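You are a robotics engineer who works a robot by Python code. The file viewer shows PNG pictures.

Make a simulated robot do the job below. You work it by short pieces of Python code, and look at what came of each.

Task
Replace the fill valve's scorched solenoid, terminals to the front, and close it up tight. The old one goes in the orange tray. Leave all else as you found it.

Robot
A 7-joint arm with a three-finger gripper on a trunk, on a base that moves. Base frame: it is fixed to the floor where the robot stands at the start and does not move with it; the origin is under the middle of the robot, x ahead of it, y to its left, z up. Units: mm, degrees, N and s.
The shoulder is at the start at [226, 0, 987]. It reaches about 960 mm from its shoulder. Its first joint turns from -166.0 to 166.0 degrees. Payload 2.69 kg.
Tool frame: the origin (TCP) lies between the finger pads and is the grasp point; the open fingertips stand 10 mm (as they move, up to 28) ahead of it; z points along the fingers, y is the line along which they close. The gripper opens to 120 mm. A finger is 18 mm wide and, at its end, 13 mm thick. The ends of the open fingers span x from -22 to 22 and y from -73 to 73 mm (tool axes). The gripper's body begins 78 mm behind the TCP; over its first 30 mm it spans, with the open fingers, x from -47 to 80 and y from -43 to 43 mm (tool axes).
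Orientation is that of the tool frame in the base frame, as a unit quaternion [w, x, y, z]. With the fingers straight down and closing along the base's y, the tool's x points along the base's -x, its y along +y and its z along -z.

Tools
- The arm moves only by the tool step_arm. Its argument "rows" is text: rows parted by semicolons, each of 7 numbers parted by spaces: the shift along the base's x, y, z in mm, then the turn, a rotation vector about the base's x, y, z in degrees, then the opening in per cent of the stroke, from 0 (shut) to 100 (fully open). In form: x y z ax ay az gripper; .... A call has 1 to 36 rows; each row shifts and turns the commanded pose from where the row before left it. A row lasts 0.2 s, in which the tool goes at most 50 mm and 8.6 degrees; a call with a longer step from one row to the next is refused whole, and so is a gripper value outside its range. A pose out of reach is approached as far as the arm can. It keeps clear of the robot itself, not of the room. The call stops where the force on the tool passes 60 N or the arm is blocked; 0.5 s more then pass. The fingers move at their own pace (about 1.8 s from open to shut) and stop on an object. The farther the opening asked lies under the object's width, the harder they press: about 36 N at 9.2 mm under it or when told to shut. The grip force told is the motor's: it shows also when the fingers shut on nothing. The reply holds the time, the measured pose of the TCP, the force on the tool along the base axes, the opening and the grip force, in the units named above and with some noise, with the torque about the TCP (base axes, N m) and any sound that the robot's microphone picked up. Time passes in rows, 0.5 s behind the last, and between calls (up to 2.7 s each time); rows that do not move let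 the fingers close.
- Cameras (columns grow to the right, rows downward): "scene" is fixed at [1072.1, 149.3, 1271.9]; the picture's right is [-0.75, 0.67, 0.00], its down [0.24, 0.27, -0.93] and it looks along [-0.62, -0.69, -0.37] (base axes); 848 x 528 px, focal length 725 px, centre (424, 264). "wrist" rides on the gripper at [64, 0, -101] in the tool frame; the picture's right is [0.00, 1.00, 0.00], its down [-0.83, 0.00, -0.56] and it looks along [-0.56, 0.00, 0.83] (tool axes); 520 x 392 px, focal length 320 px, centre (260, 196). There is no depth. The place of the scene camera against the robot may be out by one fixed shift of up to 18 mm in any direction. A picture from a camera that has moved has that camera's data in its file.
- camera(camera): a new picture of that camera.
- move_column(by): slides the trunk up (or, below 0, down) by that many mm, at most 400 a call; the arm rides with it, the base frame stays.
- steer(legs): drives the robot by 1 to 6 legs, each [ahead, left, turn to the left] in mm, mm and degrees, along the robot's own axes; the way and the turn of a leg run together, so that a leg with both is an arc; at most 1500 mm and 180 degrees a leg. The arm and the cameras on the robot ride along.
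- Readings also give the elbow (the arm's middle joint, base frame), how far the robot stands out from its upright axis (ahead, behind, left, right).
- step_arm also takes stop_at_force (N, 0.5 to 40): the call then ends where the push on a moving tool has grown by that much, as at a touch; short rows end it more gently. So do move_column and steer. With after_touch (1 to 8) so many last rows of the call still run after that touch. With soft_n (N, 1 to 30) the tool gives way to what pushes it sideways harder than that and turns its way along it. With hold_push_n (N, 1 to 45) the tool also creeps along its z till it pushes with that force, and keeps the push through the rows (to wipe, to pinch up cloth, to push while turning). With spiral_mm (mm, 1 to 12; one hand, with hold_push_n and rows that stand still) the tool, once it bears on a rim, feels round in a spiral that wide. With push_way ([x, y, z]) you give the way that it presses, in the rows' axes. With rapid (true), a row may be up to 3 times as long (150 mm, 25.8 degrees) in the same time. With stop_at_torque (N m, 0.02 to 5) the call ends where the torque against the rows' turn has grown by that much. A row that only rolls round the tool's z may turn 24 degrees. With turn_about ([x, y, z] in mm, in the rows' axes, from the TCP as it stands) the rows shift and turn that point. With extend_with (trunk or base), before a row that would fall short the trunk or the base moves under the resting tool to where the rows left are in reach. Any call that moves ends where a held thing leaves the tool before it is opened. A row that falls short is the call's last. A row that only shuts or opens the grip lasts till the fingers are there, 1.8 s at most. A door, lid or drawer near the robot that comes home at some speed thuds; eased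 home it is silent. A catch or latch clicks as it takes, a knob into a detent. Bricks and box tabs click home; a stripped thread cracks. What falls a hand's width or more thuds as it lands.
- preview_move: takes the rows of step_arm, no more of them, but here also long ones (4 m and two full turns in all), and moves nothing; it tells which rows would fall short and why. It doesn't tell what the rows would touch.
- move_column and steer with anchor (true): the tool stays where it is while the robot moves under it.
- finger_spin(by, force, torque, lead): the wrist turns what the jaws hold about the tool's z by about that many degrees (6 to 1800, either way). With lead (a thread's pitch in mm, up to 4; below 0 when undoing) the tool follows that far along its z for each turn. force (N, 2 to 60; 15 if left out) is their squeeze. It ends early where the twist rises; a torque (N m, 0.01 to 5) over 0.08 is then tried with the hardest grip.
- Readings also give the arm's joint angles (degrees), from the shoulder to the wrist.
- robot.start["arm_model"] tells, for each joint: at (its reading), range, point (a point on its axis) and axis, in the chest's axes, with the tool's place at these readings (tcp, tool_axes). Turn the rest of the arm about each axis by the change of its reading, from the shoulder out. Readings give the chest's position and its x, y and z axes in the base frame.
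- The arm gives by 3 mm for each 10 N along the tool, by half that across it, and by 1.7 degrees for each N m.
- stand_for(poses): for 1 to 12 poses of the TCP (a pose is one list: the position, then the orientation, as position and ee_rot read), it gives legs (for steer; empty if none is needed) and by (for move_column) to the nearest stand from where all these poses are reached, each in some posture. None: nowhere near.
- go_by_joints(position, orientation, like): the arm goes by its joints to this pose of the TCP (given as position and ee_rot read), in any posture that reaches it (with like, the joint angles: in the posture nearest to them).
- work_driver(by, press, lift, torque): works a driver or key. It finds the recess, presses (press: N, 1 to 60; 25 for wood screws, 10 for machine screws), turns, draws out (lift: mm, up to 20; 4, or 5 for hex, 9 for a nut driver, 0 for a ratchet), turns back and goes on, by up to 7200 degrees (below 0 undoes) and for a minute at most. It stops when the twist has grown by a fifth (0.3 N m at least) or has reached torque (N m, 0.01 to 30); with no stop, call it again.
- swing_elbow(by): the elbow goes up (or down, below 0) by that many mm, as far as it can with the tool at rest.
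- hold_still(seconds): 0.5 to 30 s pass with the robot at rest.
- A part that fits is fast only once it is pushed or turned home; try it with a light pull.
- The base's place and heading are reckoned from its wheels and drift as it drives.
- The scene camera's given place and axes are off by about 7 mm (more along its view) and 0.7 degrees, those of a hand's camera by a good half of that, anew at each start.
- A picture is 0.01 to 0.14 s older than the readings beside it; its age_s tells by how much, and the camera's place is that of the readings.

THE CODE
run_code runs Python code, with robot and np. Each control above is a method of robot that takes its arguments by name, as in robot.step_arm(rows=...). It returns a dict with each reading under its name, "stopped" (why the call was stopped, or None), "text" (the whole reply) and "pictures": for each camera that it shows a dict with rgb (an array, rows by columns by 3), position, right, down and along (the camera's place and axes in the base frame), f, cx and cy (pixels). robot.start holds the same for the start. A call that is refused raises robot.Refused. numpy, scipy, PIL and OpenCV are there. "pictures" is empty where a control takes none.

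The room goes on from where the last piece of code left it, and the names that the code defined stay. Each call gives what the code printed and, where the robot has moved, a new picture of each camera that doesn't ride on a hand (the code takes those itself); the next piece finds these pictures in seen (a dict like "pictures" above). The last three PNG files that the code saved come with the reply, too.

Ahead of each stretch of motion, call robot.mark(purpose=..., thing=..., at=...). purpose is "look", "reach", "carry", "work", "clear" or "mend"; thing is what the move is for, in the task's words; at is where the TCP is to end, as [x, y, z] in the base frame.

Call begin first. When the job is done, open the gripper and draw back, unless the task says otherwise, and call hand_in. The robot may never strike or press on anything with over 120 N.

Request:
begin()

```text
The code runs in /workdir/runs/start0.
time_s: 0.0
position: [374.8, -278.2, 1035.3]
ee_rot: [-0.001, 0.0, 1.0, 0.0]
wrist_force: [-0.1, -0.2, 0.0]
ft_torque: [-0.01, 0.01, 0.0]
width: 119.8
grasp_force: 0.1
joint angles: [-9.1, 115.4, 54.4, 119.2, 49.4, 104.5, 56.3]
elbow: [545.2, 21.4, 1157.5]
trunk travel left (down, up): [-564.0, 50.0]
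robot x, y, heading: [-0.0, -5.9, 0.0]
stands out: [621.0, 306.0, 306.0, 360.0]
chest position: [127.1, -0.1, 986.9]
chest axes: [[1.0, 0.0, 0.0], [0.0, 1.0, 0.0], [0.0, 0.0, 1.0]]
at 0 s; pictures: scene
```

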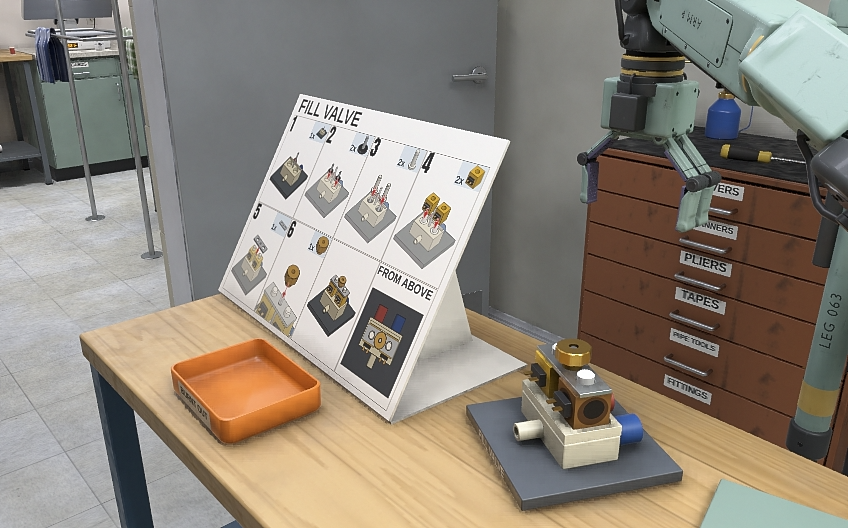

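```python
from PIL import Image
print(robot.start.keys())
print(robot.start['arm_model'])
s=robot.camera(camera='scene'); w=robot.camera(camera='wrist')
S=s['pictures']['scene']; W=w['pictures']['wrist']
print({k:v for k,v in S.items() if k!='rgb'}); print({k:v for k,v in W.items() if k!='rgb'})
def crop(p,box,sc,name):
    im=Image.fromarray(np.asarray(p['rgb']).astype(np.uint8)).crop(box)
    im.resize((int(im.width*sc),int(im.height*sc)),Image.LANCZOS).save(name)
crop(S,(210,85,520,425),4,'a.png')
crop(S,(455,320,695,520),5,'b.png')
crop(W,(0,0,520,392),2,'c.png')
```

```text
dict_keys(['stopped', 'text', 'time_s', 'position', 'ee_rot', 'wrist_force', 'ft_torque', 'width', 'grasp_force', 'joint angles', 'elbow', 'trunk travel left (down, up)', 'robot x, y, heading', 'stands out', 'chest position', 'chest axes', 'pictures', 'arm_model'])
{'at': [-9.12, 115.38, 54.42, 119.19, 49.36, 104.46, 56.31], 'range': [[-164.0, 164.0], [-66.0, 124.0], [-147.0, 147.0], [2.0, 147.0], [-164.0, 164.0], [-115.0, 115.0], [-172.0, 172.0]], 'point': [[100.0, 0.0, 100.0], [100.0, 0.0, 0.0], [196.3, 15.5, 46.3], [417.0, 21.8, 172.8], [380.5, -81.1, 223.9], [249.0, -278.2, 285.1], [248.9, -278.2, 215.1]], 'axis': [[0.0, 0.0, -1.0], [0.1584, -0.9874, 0.0], [0.8921, 0.1431, 0.4286], [0.4364, -0.5193, -0.7348], [-0.5375, -0.8054, 0.2499], [0.8318, -0.5551, -0.0001], [-0.0003, -0.0002, -1.0]], 'slides': [False, False, False, False, False, False, False], 'tcp': [248.9, -278.3, 49.7], 'tool_axes': [[-1.0, 0.0005, 0.0003], [0.0005, 1.0, -0.0002], [-0.0003, -0.0002, -1.0]]}
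{'position': array([1072.1,  149.3, 1271.9]), 'right': array([-0.7466,  0.6653,  0.    ]), 'down': array([ 0.2437,  0.2735, -0.9305]), 'along': array([-0.619 , -0.6947, -0.3664]), 'f': 725.3, 'cx': 424.0, 'cy': 264.0, 'age_s': 0.046}
{'position': array([ 310.4, -279.6, 1136.3]), 'right': array([-3.8e-03,  1.0e+00, -7.0e-04]), 'down': array([0.8315, 0.0036, 0.5555]), 'along': array([ 0.5555,  0.0015, -0.8315]), 'f': 320.4, 'cx': 260.0, 'cy': 196.0, 'age_s': 0.024}
at 0 s; pictures: a.png, b.png, c.png
```

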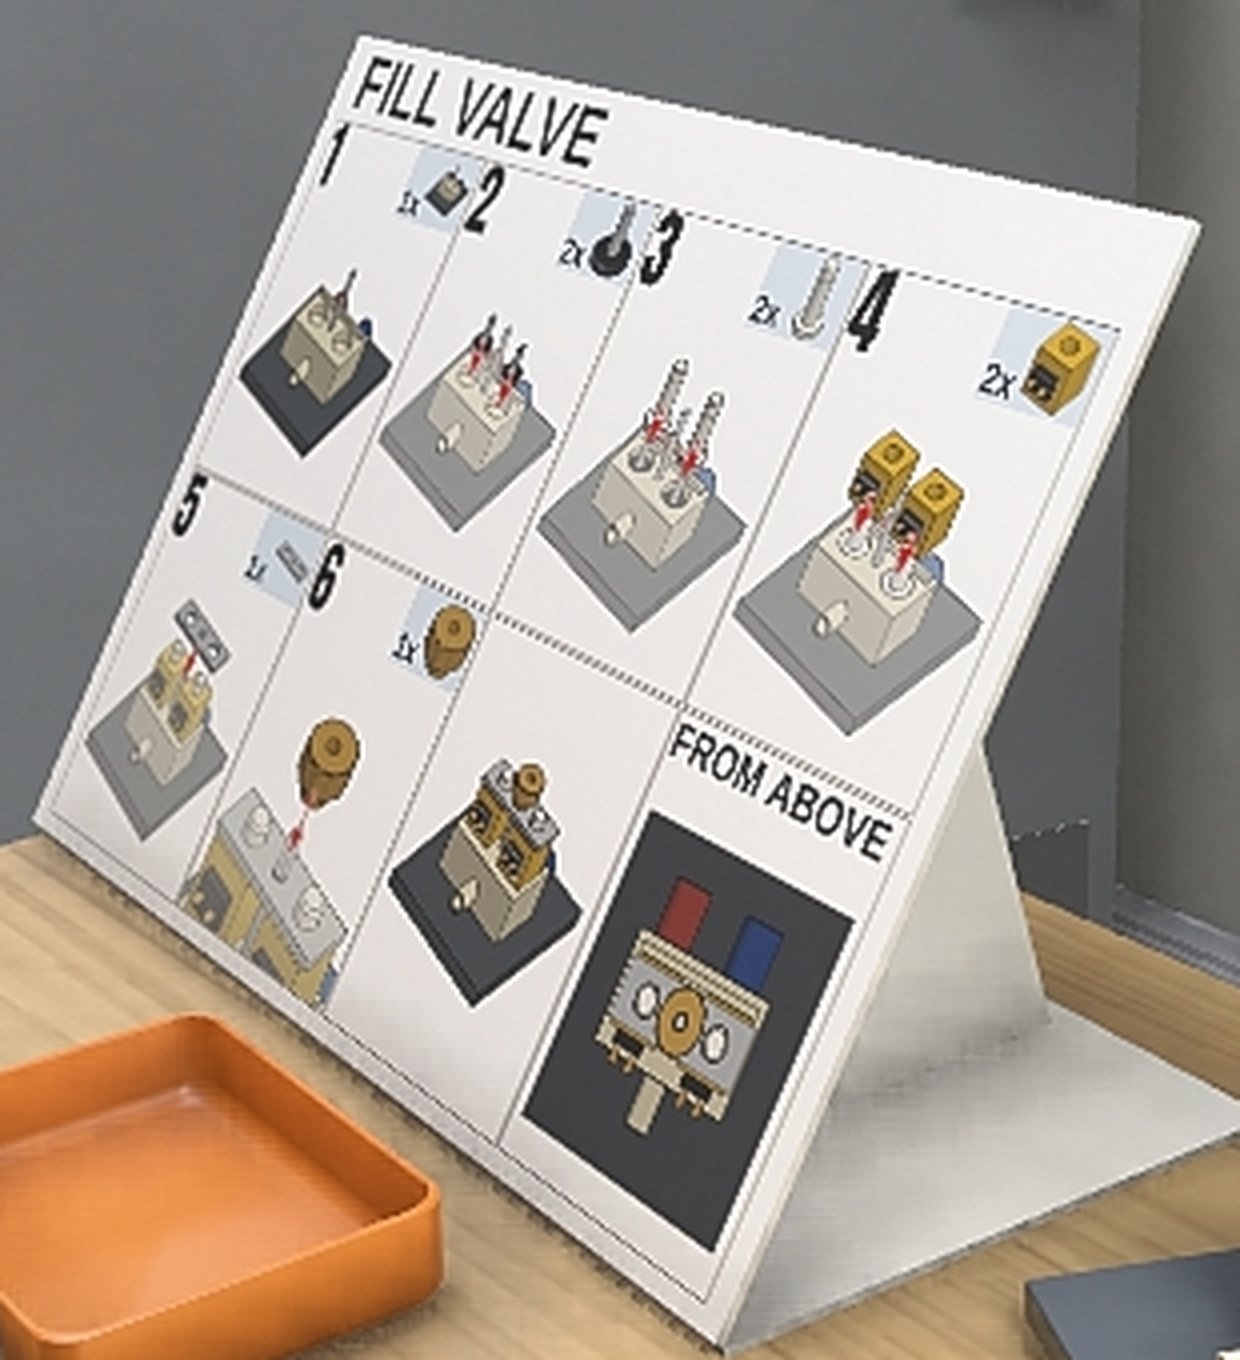

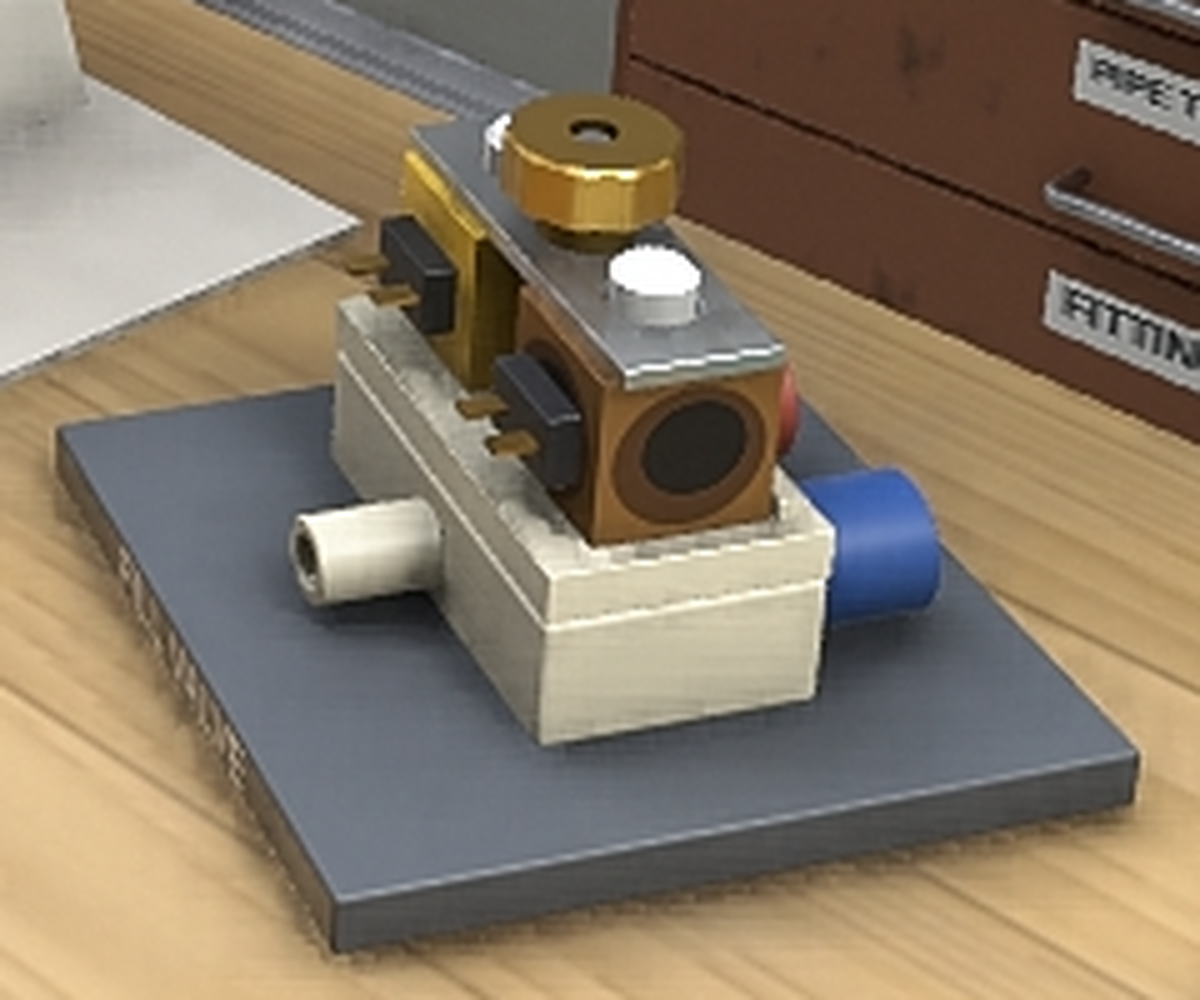

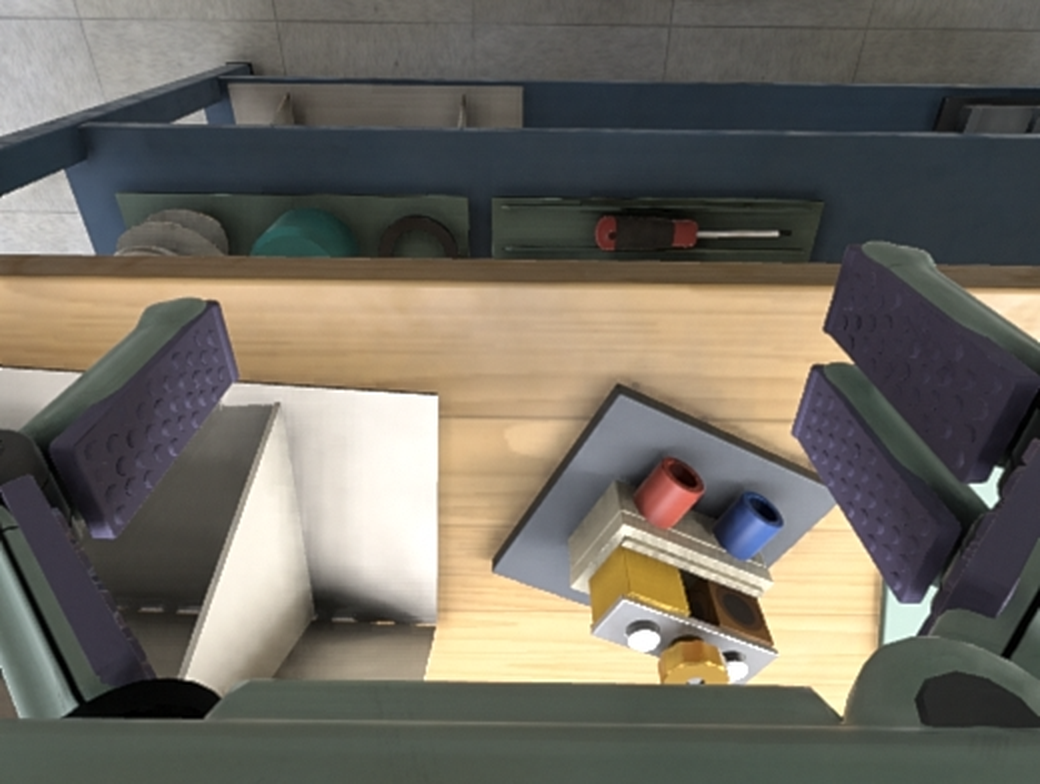

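```python
from scipy.spatial.transform import Rotation as Rot
def ray(p,u,v):
    d=np.array(p['along'])+np.array(p['right'])*(u-p['cx'])/p['f']+np.array(p['down'])*(v-p['cy'])/p['f']
    return np.array(p['position'],float),d/np.linalg.norm(d)
def tri(*obs):
    A=np.zeros((3,3));b=np.zeros(3);rs=[ray(*o) for o in obs]
    for o,d in rs:
        M=np.eye(3)-np.outer(d,d);A+=M;b+=M@o
    x=np.linalg.solve(A,b)
    return x.round(1),[round(float(np.linalg.norm(np.cross(x-o,d))),1) for o,d in rs]
def onz(p,u,v,z):
    o,d=ray(p,u,v);return (o+d*(z-o[2])/d[2]).round(1)
def proj(p,X):
    d=np.array(X,float)-p['position'];z=d@p['along']
    return np.stack([p['cx']+p['f']*(d@p['right'])/z,p['cy']+p['f']*(d@p['down'])/z],-1)
sc=lambda x,y:(S,455+x/5,320+y/5)
wc=lambda x,y:(W,x/2,y/2)
print('nut',tri(sc(593,130),wc(697,683)))
print('tube old',tri(sc(655,270),wc(735,668)))
print('strap corner',tri(sc(785,348),wc(777,652)))
print('body corner',tri(sc(833,527),wc(773,584)))
print('board foot',tri(sc(360,219),wc(438,394)))
print('blue',tri(sc(920,540),wc(762,509)))
for z in (850,860,870):
  print(z,[onz(*sc(*q),z) for q in [(58,428),(337,903),(1138,755)]],[onz(*wc(*q),z) for q in [(618,388),(495,568)]])
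crop(W,(230,170,470,360),5,'c.png')
crop(S,(600,400,848,528),4,'b.png')
```

```text
nut (array([ 585.9, -195.7,  964.3]), [1.3, 1.3])
tube old (array([ 596.9, -172.2,  949.7]), [1.1, 1.1])
strap corner (array([ 592.8, -149. ,  943.2]), [2.4, 2.4])
body corner (array([ 585.1, -140.7,  907.5]), [2.7, 2.7])
board foot (array([ 495.8, -320.8,  859.9]), [1.0, 1.0])
blue (array([ 549.6, -145.8,  886.5]), [4.5, 4.5])
850 [array([ 598.5, -314.3,  850. ]), array([ 668.6, -175.2,  850. ]), array([ 527.6, -104. ,  850. ])] [array([ 498.9, -226.7,  850. ]), array([ 641., -295.,  850.])]
860 [array([ 609.7, -303.3,  860. ]), array([ 678.1, -167.5,  860. ]), array([540.5, -98. , 860. ])] [array([ 492.3, -228.5,  860. ]), array([ 629.5, -294.5,  860. ])]
870 [array([ 620.9, -292.3,  870. ]), array([ 687.7, -159.8,  870. ]), array([553.4, -92. , 870. ])] [array([ 485.7, -230.4,  870. ]), array([ 617.9, -293.9,  870. ])]
at 0 s; pictures: c.png, b.png
```

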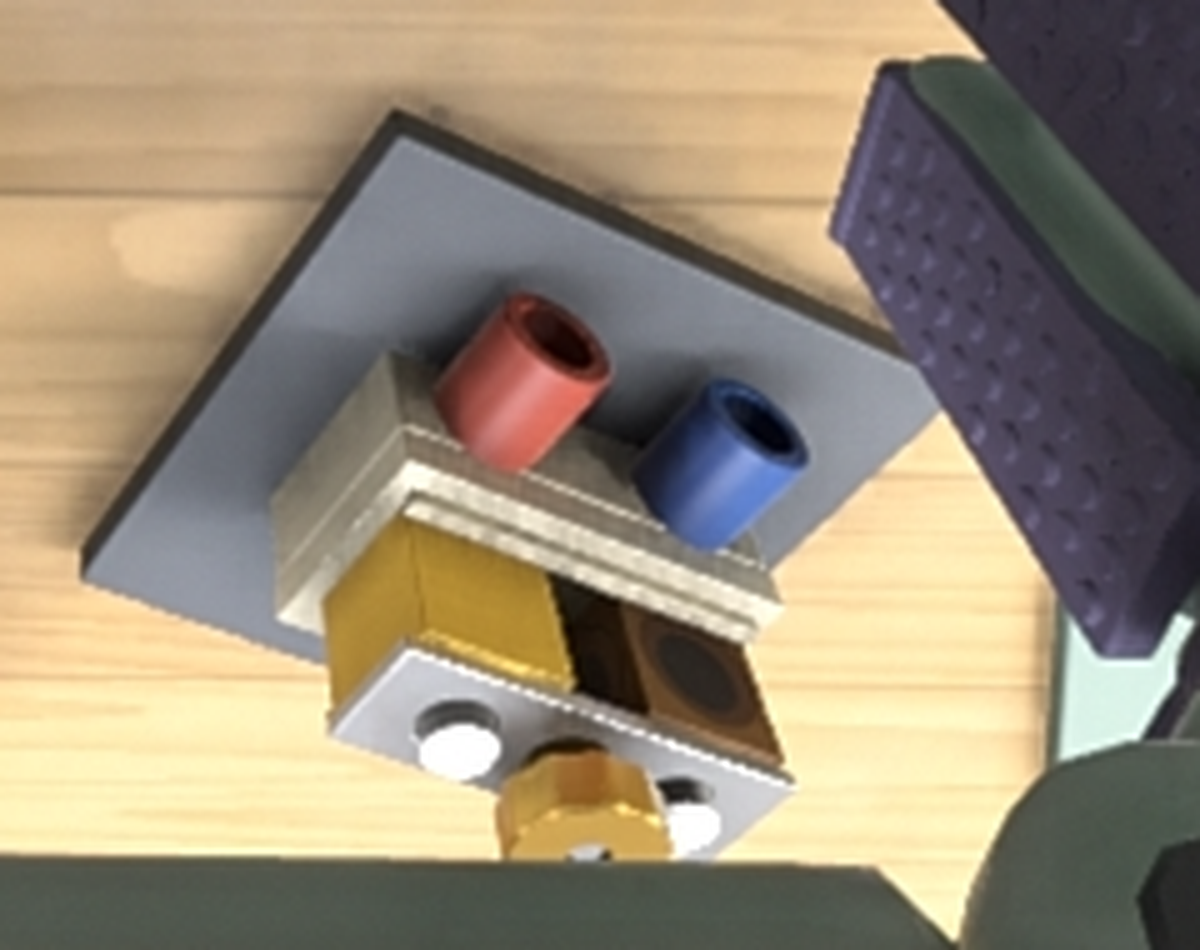

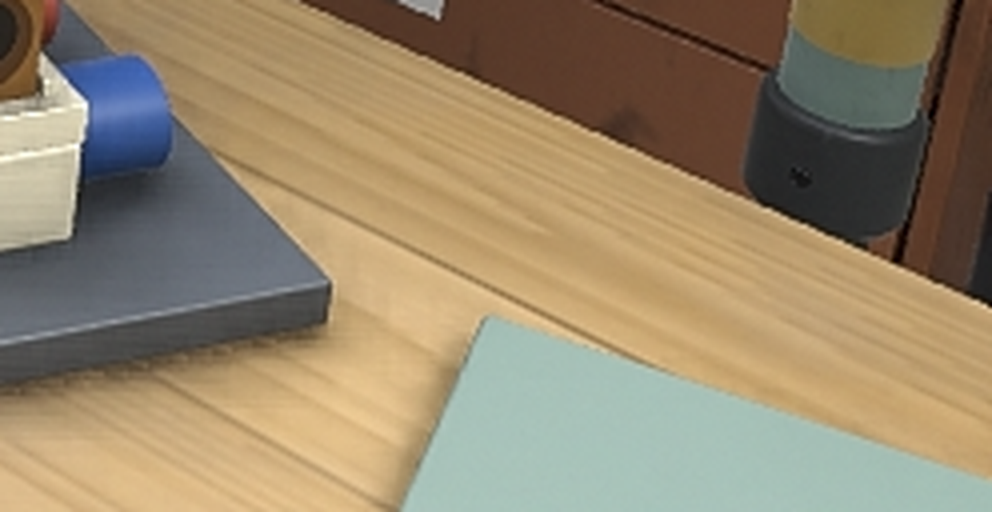

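```python
for n,q in dict(br=(390,423),bl=(219,291),foot=(527,364),mat=(722,480)).items(): print(n,onz(S,*q,860))
def ony(p,u,v,y):
    o,d=ray(p,u,v);return (o+d*(y-o[1])/d[1]).round(1)
print('W foot',onz(W,219,197,860),onz(W,218,312,860),onz(W,0,183,860))
for y in (-315,-320,-325): print('top right',ony(S,510,141,y))
for z in (1080,1100,1120,1140): print('top left',onz(S,300,94,z))
for z in (885,890): print('tray rim',[onz(S,*q,z) for q in [(170,366),(261,337),(323,383),(219,419)]])
print('tray bottom',onz(S,226,444,860),onz(S,320,406,860))
crop(S,(560,0,848,260),4,'a.png')
crop(S,(150,310,350,460),5,'b.png')
print(proj(S,[374.8,-278.2,1035.3]),proj(S,W['position']))
```

```text
br [ 688.9 -331.6  860. ]
bl [ 662.4 -746.9  860. ]
foot [ 496.4 -319.1  860. ]
mat [526.  -68.3 860. ]
W foot [ 496.4 -321.7  860. ] [ 686.1 -335.8  860. ] [ 480.3 -541.9  860. ]
top right [ 547.  -315.  1125.6]
top right [ 541.4 -320.  1124.1]
top right [ 535.7 -325.  1122.5]
top left [ 362.4 -979.7 1080. ]
top left [ 436.4 -862.1 1100. ]
top left [ 510.3 -744.4 1120. ]
top left [ 584.3 -626.7 1140. ]
tray rim [array([ 820.6, -542.6,  885. ]), array([ 713.3, -537.5,  885. ]), array([ 718. , -404.1,  885. ]), array([ 828.5, -414.9,  885. ])]
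tray rim [array([ 823.8, -533.6,  890. ]), array([ 717.9, -528.7,  890. ]), array([ 722.6, -397. ,  890. ]), array([ 831.6, -407.6,  890. ])]
tray bottom [ 827.5 -408.2  860. ] [ 723.5 -403.7  860. ]
[634.11504724 204.66587046] [674.88123075 107.492882  ]
at 0 s; pictures: a.png, b.png
```

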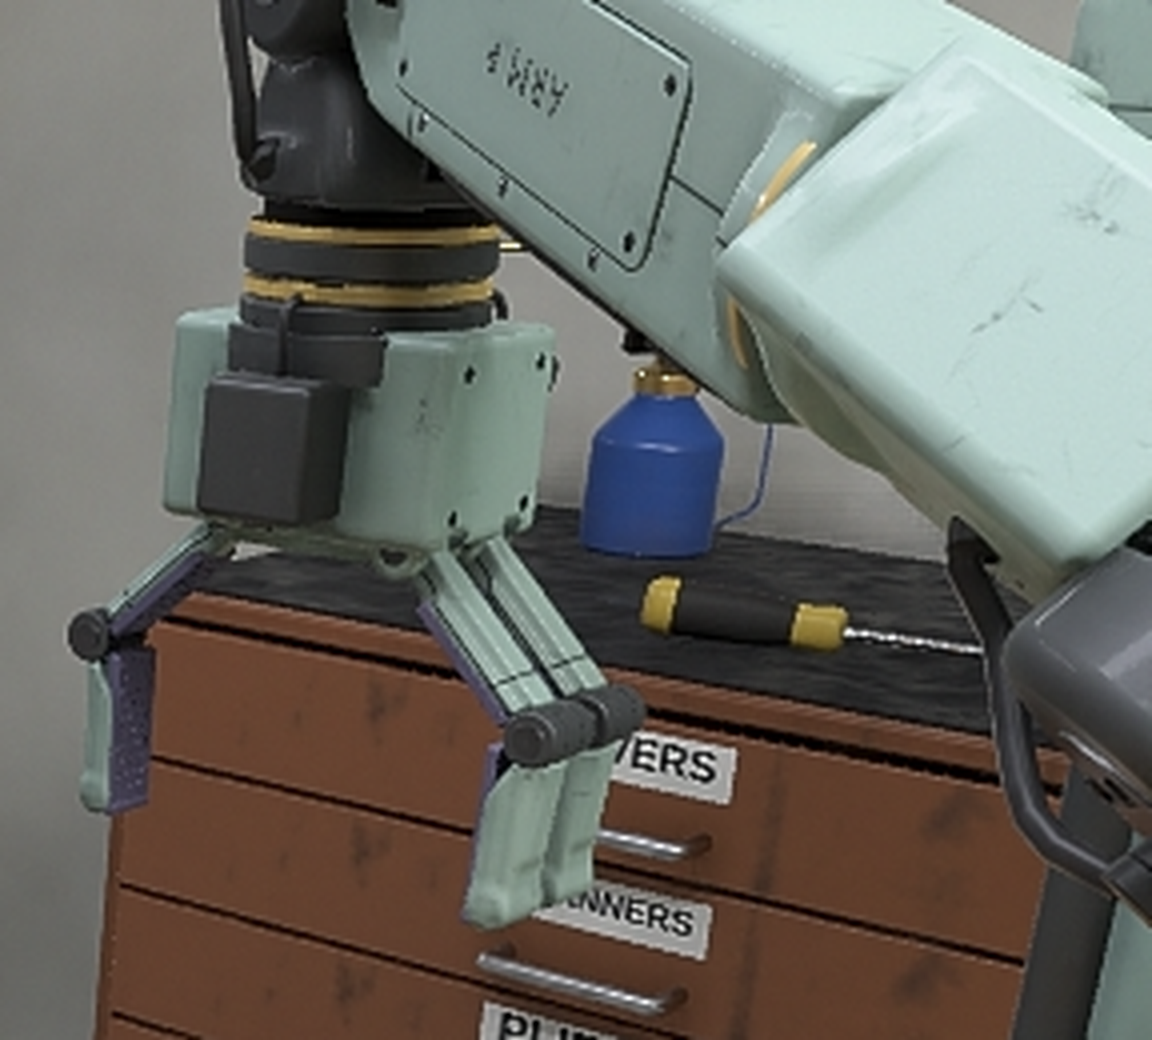

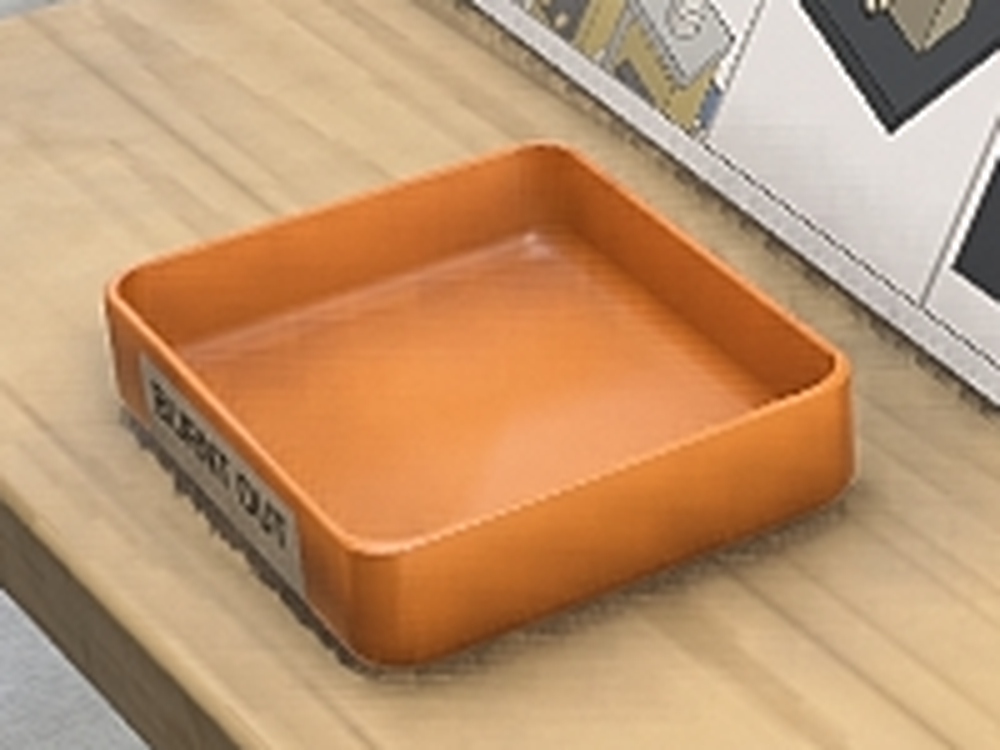

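```python
from scipy.interpolate import PchipInterpolator, CubicSpline
last=dict(robot.start)
def Rq(q): return Rot.from_quat([q[1],q[2],q[3],q[0]])
R0=Rq([0,0,1,0])
def Ry(psi): return Rot.from_euler('z',psi,degrees=True)*R0
def yaw(r=None):
    r=r or last
    return (Rq(r['ee_rot'])*R0.inv()).as_euler('zyx',degrees=True).round(2)
grip=100
def show(r):
    global last
    last=r
    print('t',r['time_s'],'pos',r['position'],'yaw',yaw(r),'F',r['wrist_force'],'T',r['ft_torque'],'w',r['width'],'gf',r['grasp_force'],'stop',r['stopped'])
    ex=[l for l in r['text'].split('\n') if not any(l.startswith(k) for k in ['time_s','position','ee_rot','wrist_force','ft_torque','width','grasp_force','elbow','trunk','robot x','stands','chest'])]
    print('   ',' | '.join(ex))
    return r
def fmt(rows): return '; '.join(' '.join('%.3f'%v for v in r) for r in rows)
def plan(pts,R=None,g=None,step=35,rstep=7,p0=None,Ra=None,rspan=(0,1),gspan=(0,1),nmin=2):
    p0=np.array(last['position'] if p0 is None else p0,float); Ra=Rq(last['ee_rot']) if Ra is None else Ra
    P=np.vstack([p0]+[np.array(p,float) for p in pts])
    s=np.r_[0,np.cumsum(np.maximum(np.linalg.norm(np.diff(P,axis=0),axis=1),1e-3))]
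    f=PchipInterpolator(s/s[-1],P)
    uu=np.linspace(0,1,400);Q=f(uu);a=np.r_[0,np.cumsum(np.linalg.norm(np.diff(Q,axis=0),axis=1)+1e-9)]
    rv=np.zeros(3) if R is None else (R*Ra.inv()).as_rotvec(degrees=True)
    n=int(np.ceil(max(a[-1]/step*1.3,np.linalg.norm(rv)/rstep*1.3/(rspan[1]-rspan[0]),nmin)))
    n=min(n,36)
    t=np.linspace(0,1,n+1);e=0.4*t+0.6*(3*t*t-2*t**3)
    X=f(np.interp(e*a[-1],a,uu))
    er=np.clip((e-rspan[0])/(rspan[1]-rspan[0]),0,1); eg=np.clip((e-gspan[0])/(gspan[1]-gspan[0]),0,1)
    g1=grip if g is None else g
    return [list(X[i+1]-X[i])+list(rv*(er[i+1]-er[i]))+[grip+(g1-grip)*eg[i+1]] for i in range(n)]
def run(rows,**kw):
    global grip
    r=robot.step_arm(rows=fmt(rows),**kw); grip=rows[-1][6]
    return show(r)
pics={}
def snap(name,cam='wrist',n=1):
    ps=[robot.camera(camera=cam)['pictures'][cam] for i in range(n)]
    p=dict(ps[-1]); p['rgb']=np.mean([np.asarray(q['rgb'],float) for q in ps],0).round().astype(np.uint8)
    for k in ('position','right','down','along'): p[k]=np.mean([q[k] for q in ps],0)
    p['tcp']=np.array(last['position']);p['q']=last['ee_rot'];p['w']=last['width']
    pics[name]=p; return p
rows=plan([[440,-235,1075],[520,-208,1090]],Ry(63.2),g=70)
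print(robot.preview_move(rows=fmt(rows))['text'])
robot.mark(purpose='reach',thing="fill valve's thumb nut",at=[586,-196,980])
run(rows)
W1=snap('W1',n=3);crop(W1,(0,0,520,392),2.5,'c.png')
```

```text
every row is in reach
t 2.9 pos [521.0, -207.8, 1091.7] yaw [63.44 -0.07  0.32] F [0.4, -0.7, -0.3] T [0.0, -0.02, -0.02] w 83.6 gf 0.0 stop None
    joint angles: [-30.4, 121.3, 57.1, 104.5, 49.2, 108.9, 26.0] | joints allow a turn about the tool's z of: [150.0, -200.0]
at 3 s; pictures: scene, c.png
```

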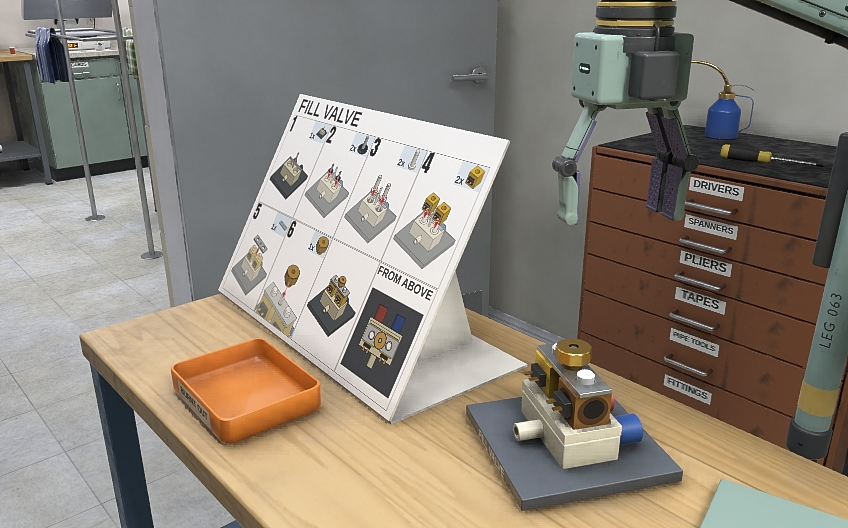

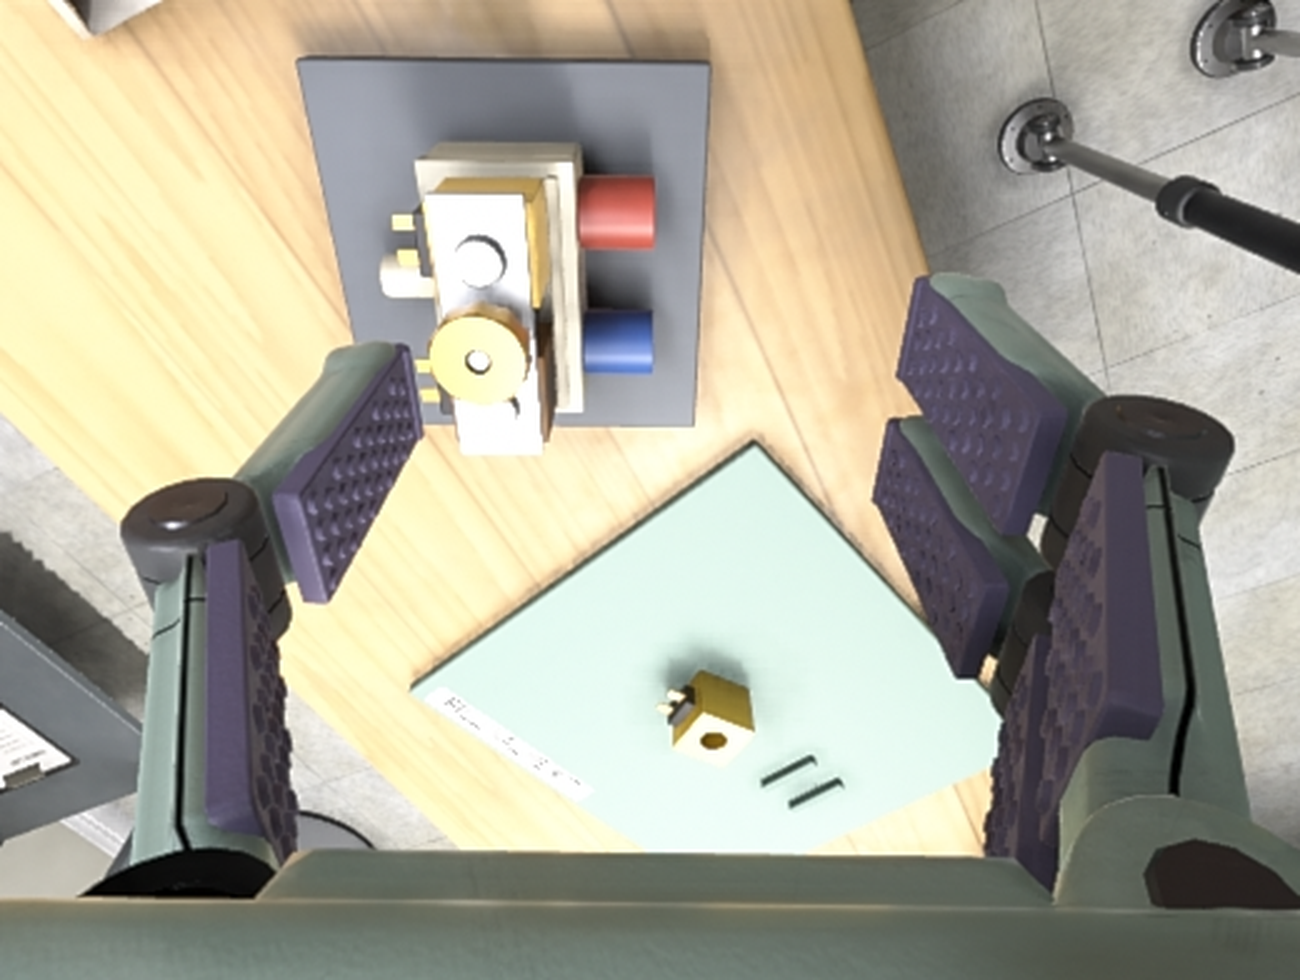

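```python
crop(W1,(140,45,280,195),8,'a.png')
crop(W1,(245,250,355,340),10,'b.png')
crop(W1,(160,260,250,330),10,'c.png')
w1=lambda x,y:(W1,x/2.5,y/2.5)
print('nut',tri(sc(593,130),wc(697,683),w1(478,360)), tri(wc(697,683),w1(478,360)))
print('tube2',tri((W,230+459/5,170+750/5),w1(479,264)))
print('strap c',tri((W,230+412/5,170+648/5),w1(524,195)),tri((W,230+332/5,170+737/5),w1(425,195)),tri((W,230+795/5,170+785/5),w1(542,454),sc(785,348)))
print('plate c',tri((W,230+400/5,170+135/5),w1(710,65)),tri((W,230+84/5,170+577/5),w1(298,60),sc(58,428)))
print('spare',onz(*w1(713,740),897),'rails',[onz(*w1(*q),868) for q in [(762,783),(815,758),(790,806),(842,781)]])
print('mat',[onz(*w1(*q),863) for q in [(755,440),(412,688)]])
```

```text
nut (array([ 586.7, -196.2,  964.2]), [2.2, 0.6, 1.6]) (array([ 587.7, -196.9,  963.8]), [0.5, 0.5])
tube2 (array([ 575.5, -220.2,  949.8]), [0.2, 0.2])
strap c (array([ 553.9, -230.5,  943.6]), [0.0, 0.0]) (array([ 580.6, -243.6,  943.4]), [0.1, 0.1]) (array([ 594.7, -148.6,  943.7]), [1.9, 1.3, 3.0])
plate c (array([ 488.6, -228.8,  871. ]), [0.4, 0.4]) (array([ 620.1, -294.5,  869.4]), [0.8, 0.6, 1.2])
spare [625.2  79.2 897. ] rails [array([626.9, 166.6, 868. ]), array([587.3, 158. , 868. ]), array([619.3, 197.9, 868. ]), array([579.6, 187.8, 868. ])]
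mat [array([533.9, -72.3, 863. ]), array([782.1,  -4.2, 863. ])]
at 3 s; pictures: a.png, b.png, c.png
```

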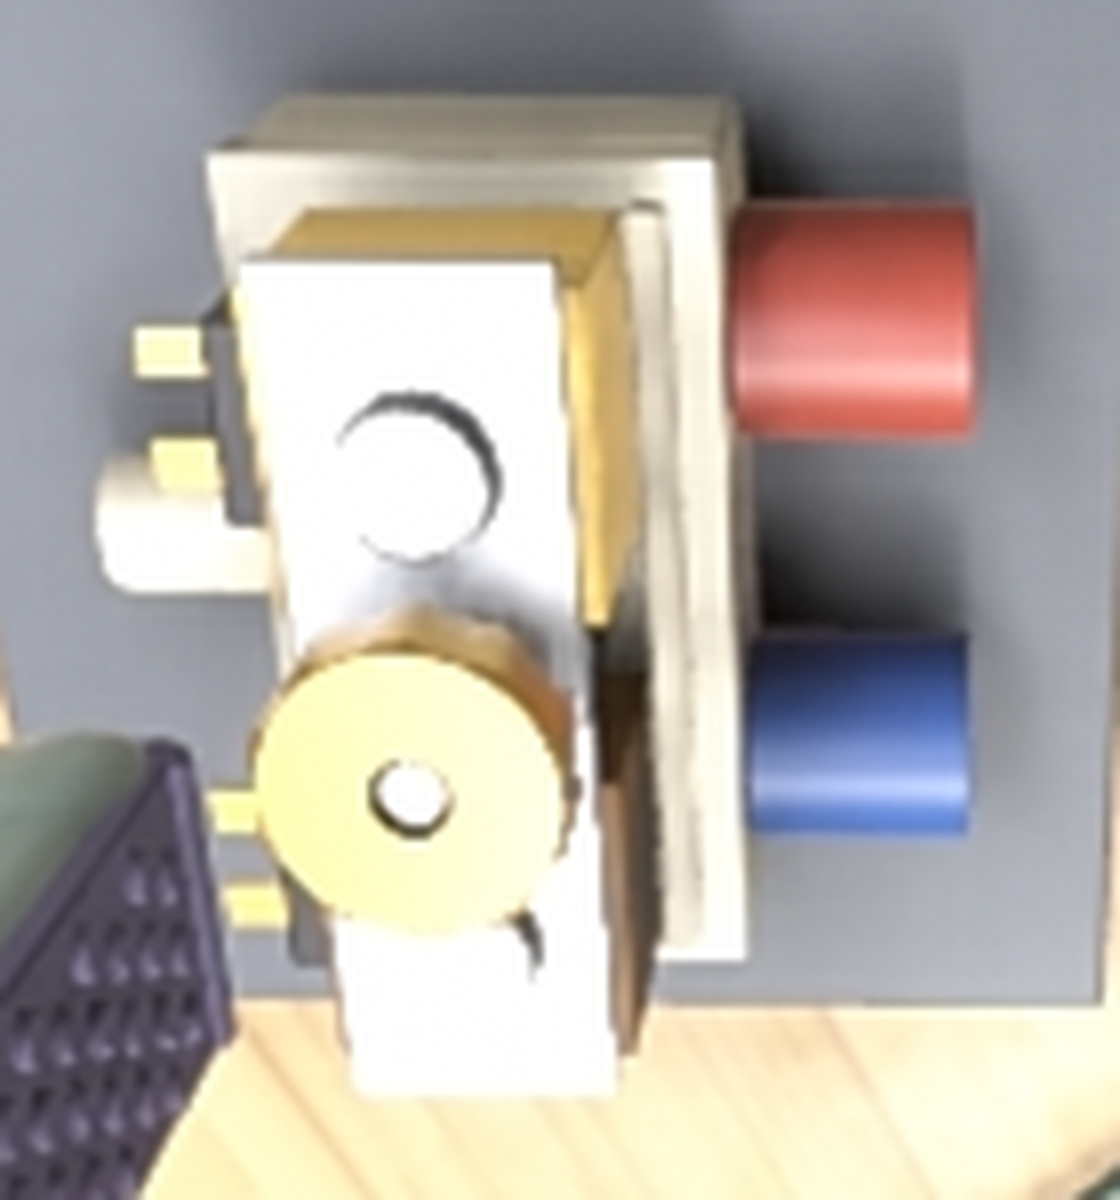

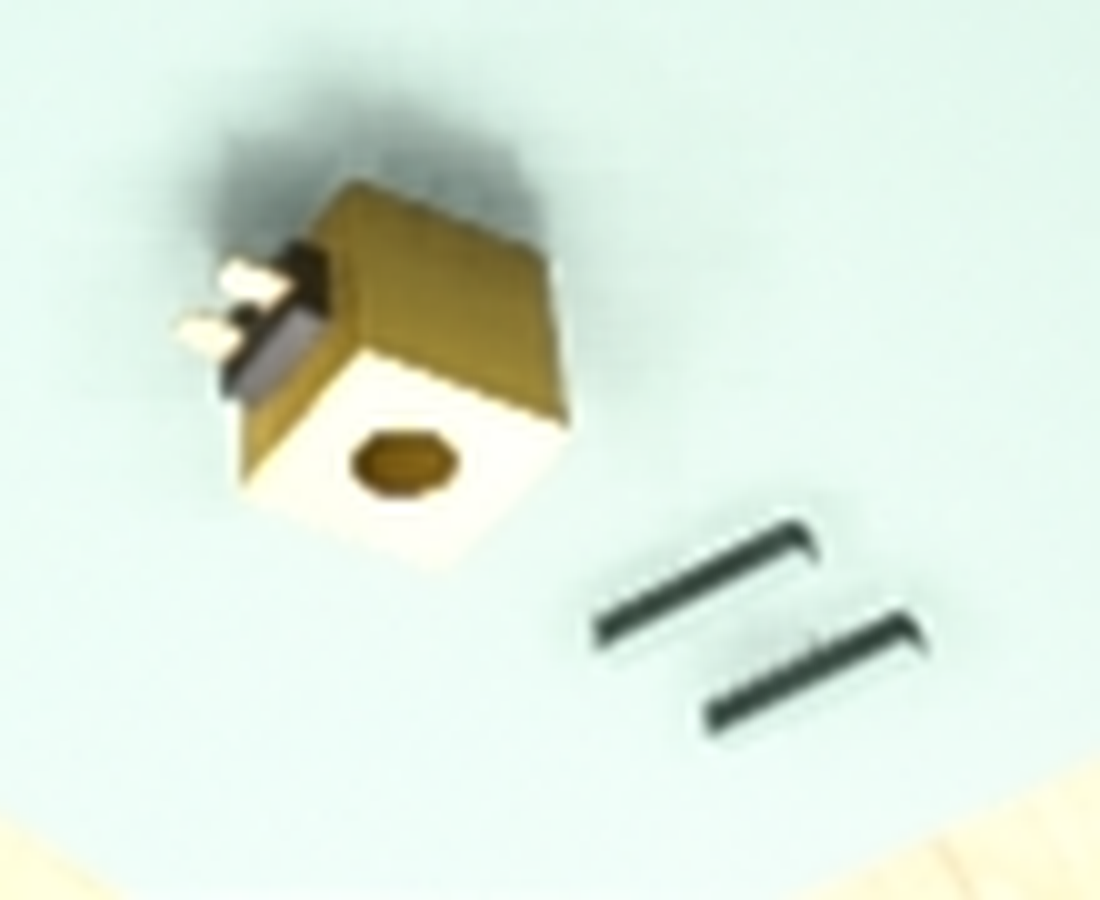

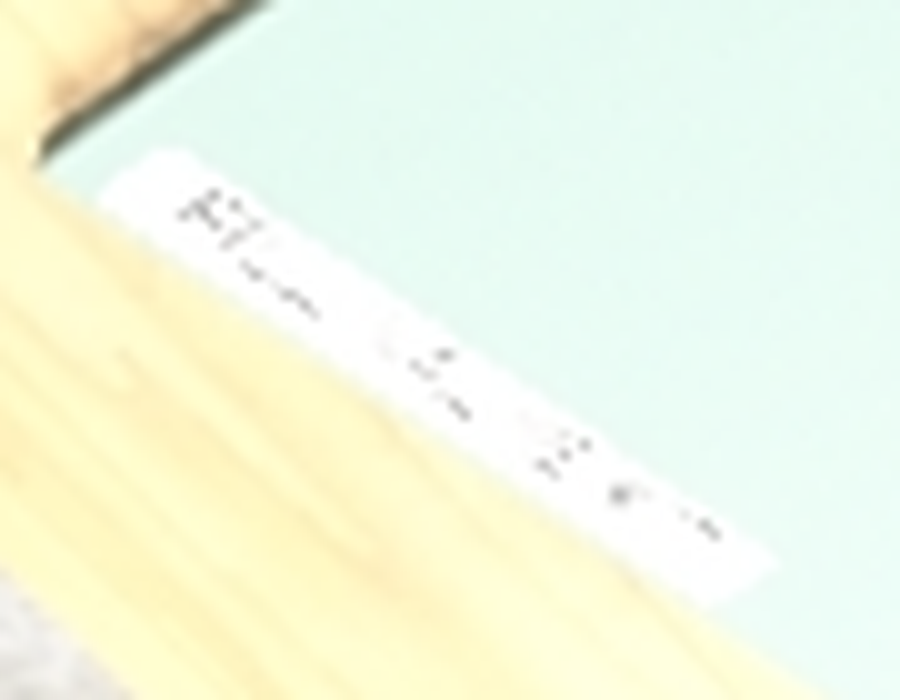

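```python
run(plan([[575,-198,1050],[587.5,-196.3,1010]],Ry(63.5),g=40))
W2=snap('W2',n=4);crop(W2,(0,0,520,392),2.5,'c.png')
S2=snap('S2','scene',n=4);crop(S2,(490,250,670,450),6,'b.png')
```

```text
t 4.4 pos [586.7, -196.8, 1009.8] yaw [63.34  0.29 -0.18] F [-0.5, 0.3, 0.6] T [-0.03, 0.01, -0.02] w 47.5 gf 0.1 stop None
    joint angles: [-31.6, 112.7, 66.0, 106.9, 60.1, 104.2, 32.6] | joints allow a turn about the tool's z of: [140.0, -210.0]
at 4 s; pictures: scene, c.png, b.png
```

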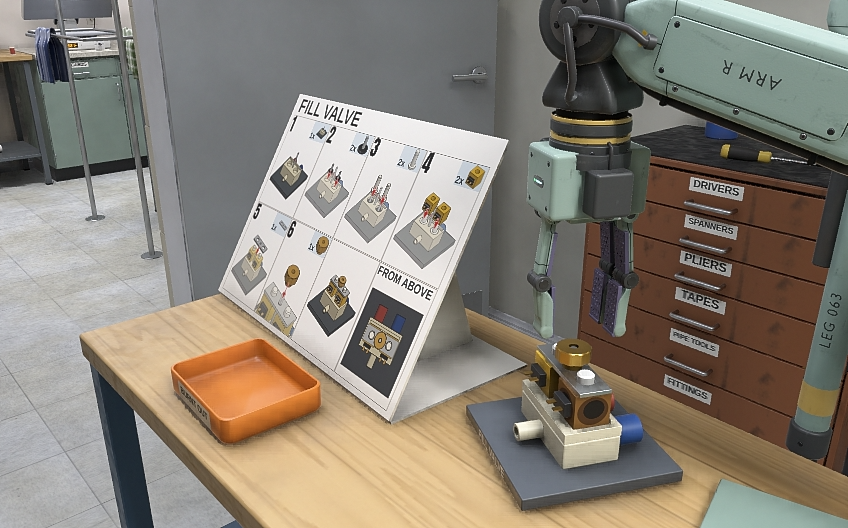

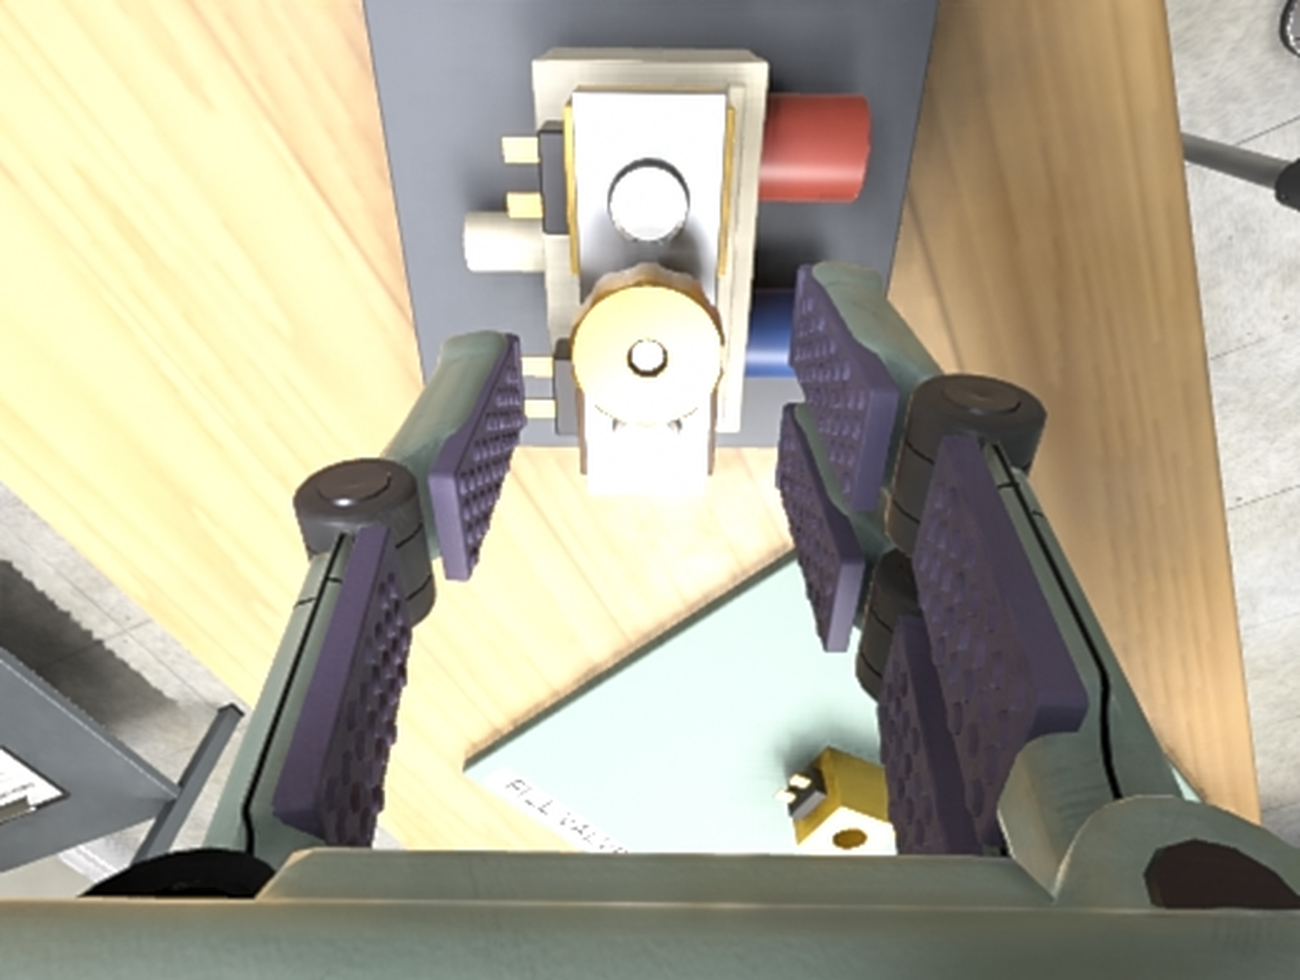

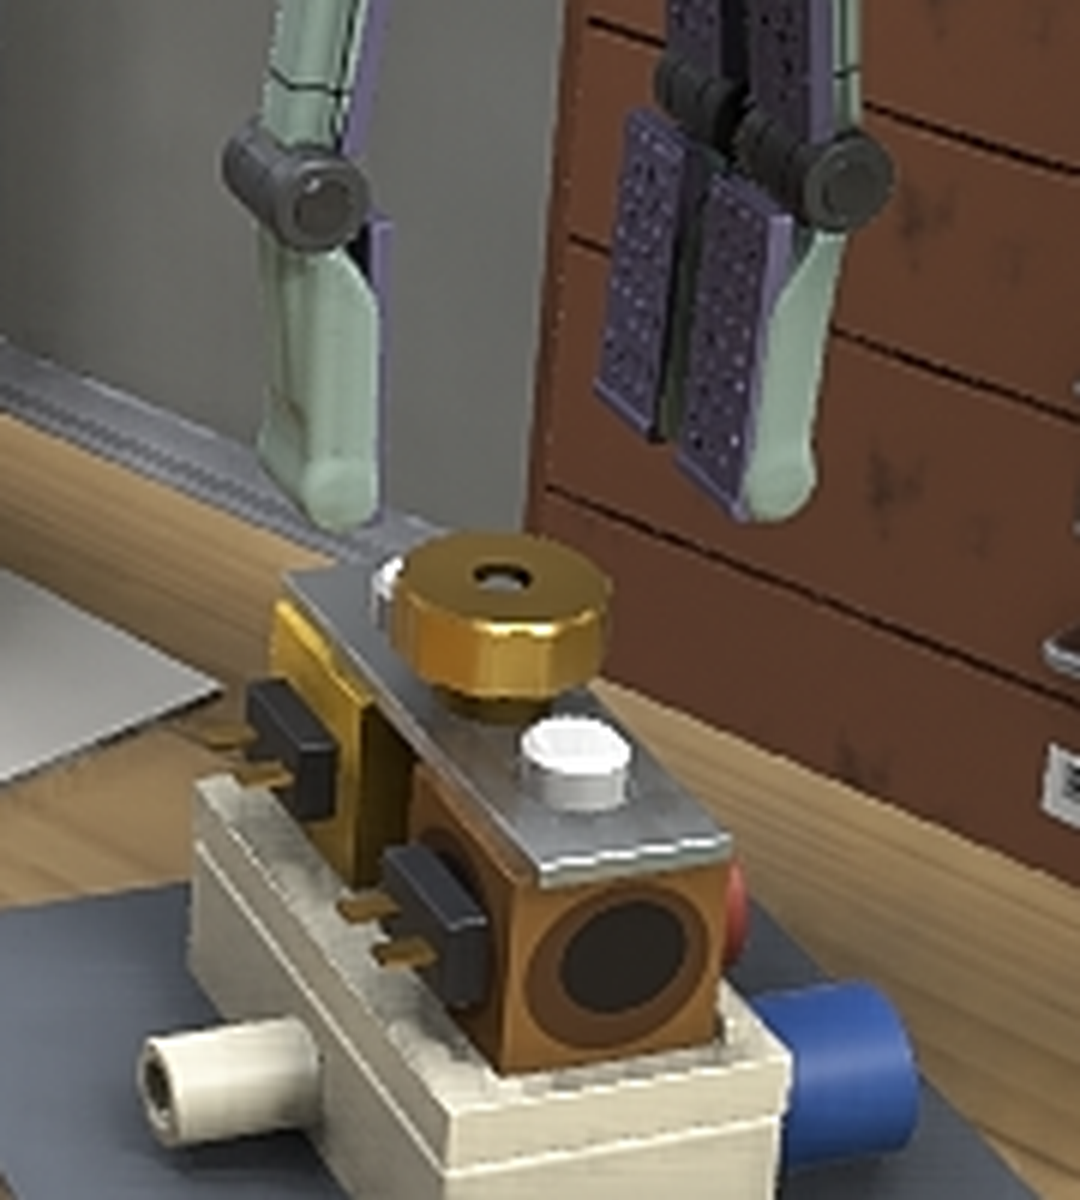

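```python
crop(W2,(190,10,330,210),7,'a.png')
crop(W2,(190,95,340,205),8,'b.png')
def camtool(p):
    R=Rq(p['q']).inv()
    return R.apply(p['position']-p['tcp']).round(2),R.apply([p['right'],p['down'],p['along']]).round(4)
print(camtool(W1));print(camtool(W2))
w2=lambda x,y:(W2,x/2.5,y/2.5)
print('nut',tri(wc(697,683),w1(478,360),w2(647.5,357)),tri(w1(478,360),w2(647.5,357)))
print('strap',tri(w1(524,195),w2(726,94)),tri(w1(425,195),w2(573,92)),tri(w1(542,454),w2(706,496)),tri(w1(461,454),w2(588,495)))
print('spare',tri(w1(713.5,741),w2(849,839)))
```

```text
(array([  66.48,   -1.96, -101.87]), array([[ 3.700e-03,  1.000e+00,  3.000e-04],
       [-8.319e-01,  3.200e-03, -5.549e-01],
       [-5.549e-01,  1.800e-03,  8.319e-01]]))
(array([  65.14,   -1.13, -101.57]), array([[ 5.2000e-03,  1.0001e+00,  7.0000e-04],
       [-8.3110e-01,  4.7000e-03, -5.5610e-01],
       [-5.5620e-01,  2.3000e-03,  8.3110e-01]]))
nut (array([ 588.2, -196.5,  963.5]), [0.2, 0.8, 0.6]) (array([ 588.2, -196.6,  963.5]), [0.7, 0.7])
strap (array([ 555. , -229.3,  939. ]), [0.4, 0.4]) (array([ 581.3, -243.1,  941.5]), [0.4, 0.4]) (array([ 594.9, -150.3,  947. ]), [0.7, 0.7]) (array([ 620.9, -163.4,  947. ]), [0.6, 0.6])
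spare (array([623.8,  75.9, 900.8]), [0.2, 0.2])
at 4 s; pictures: a.png, b.png
```

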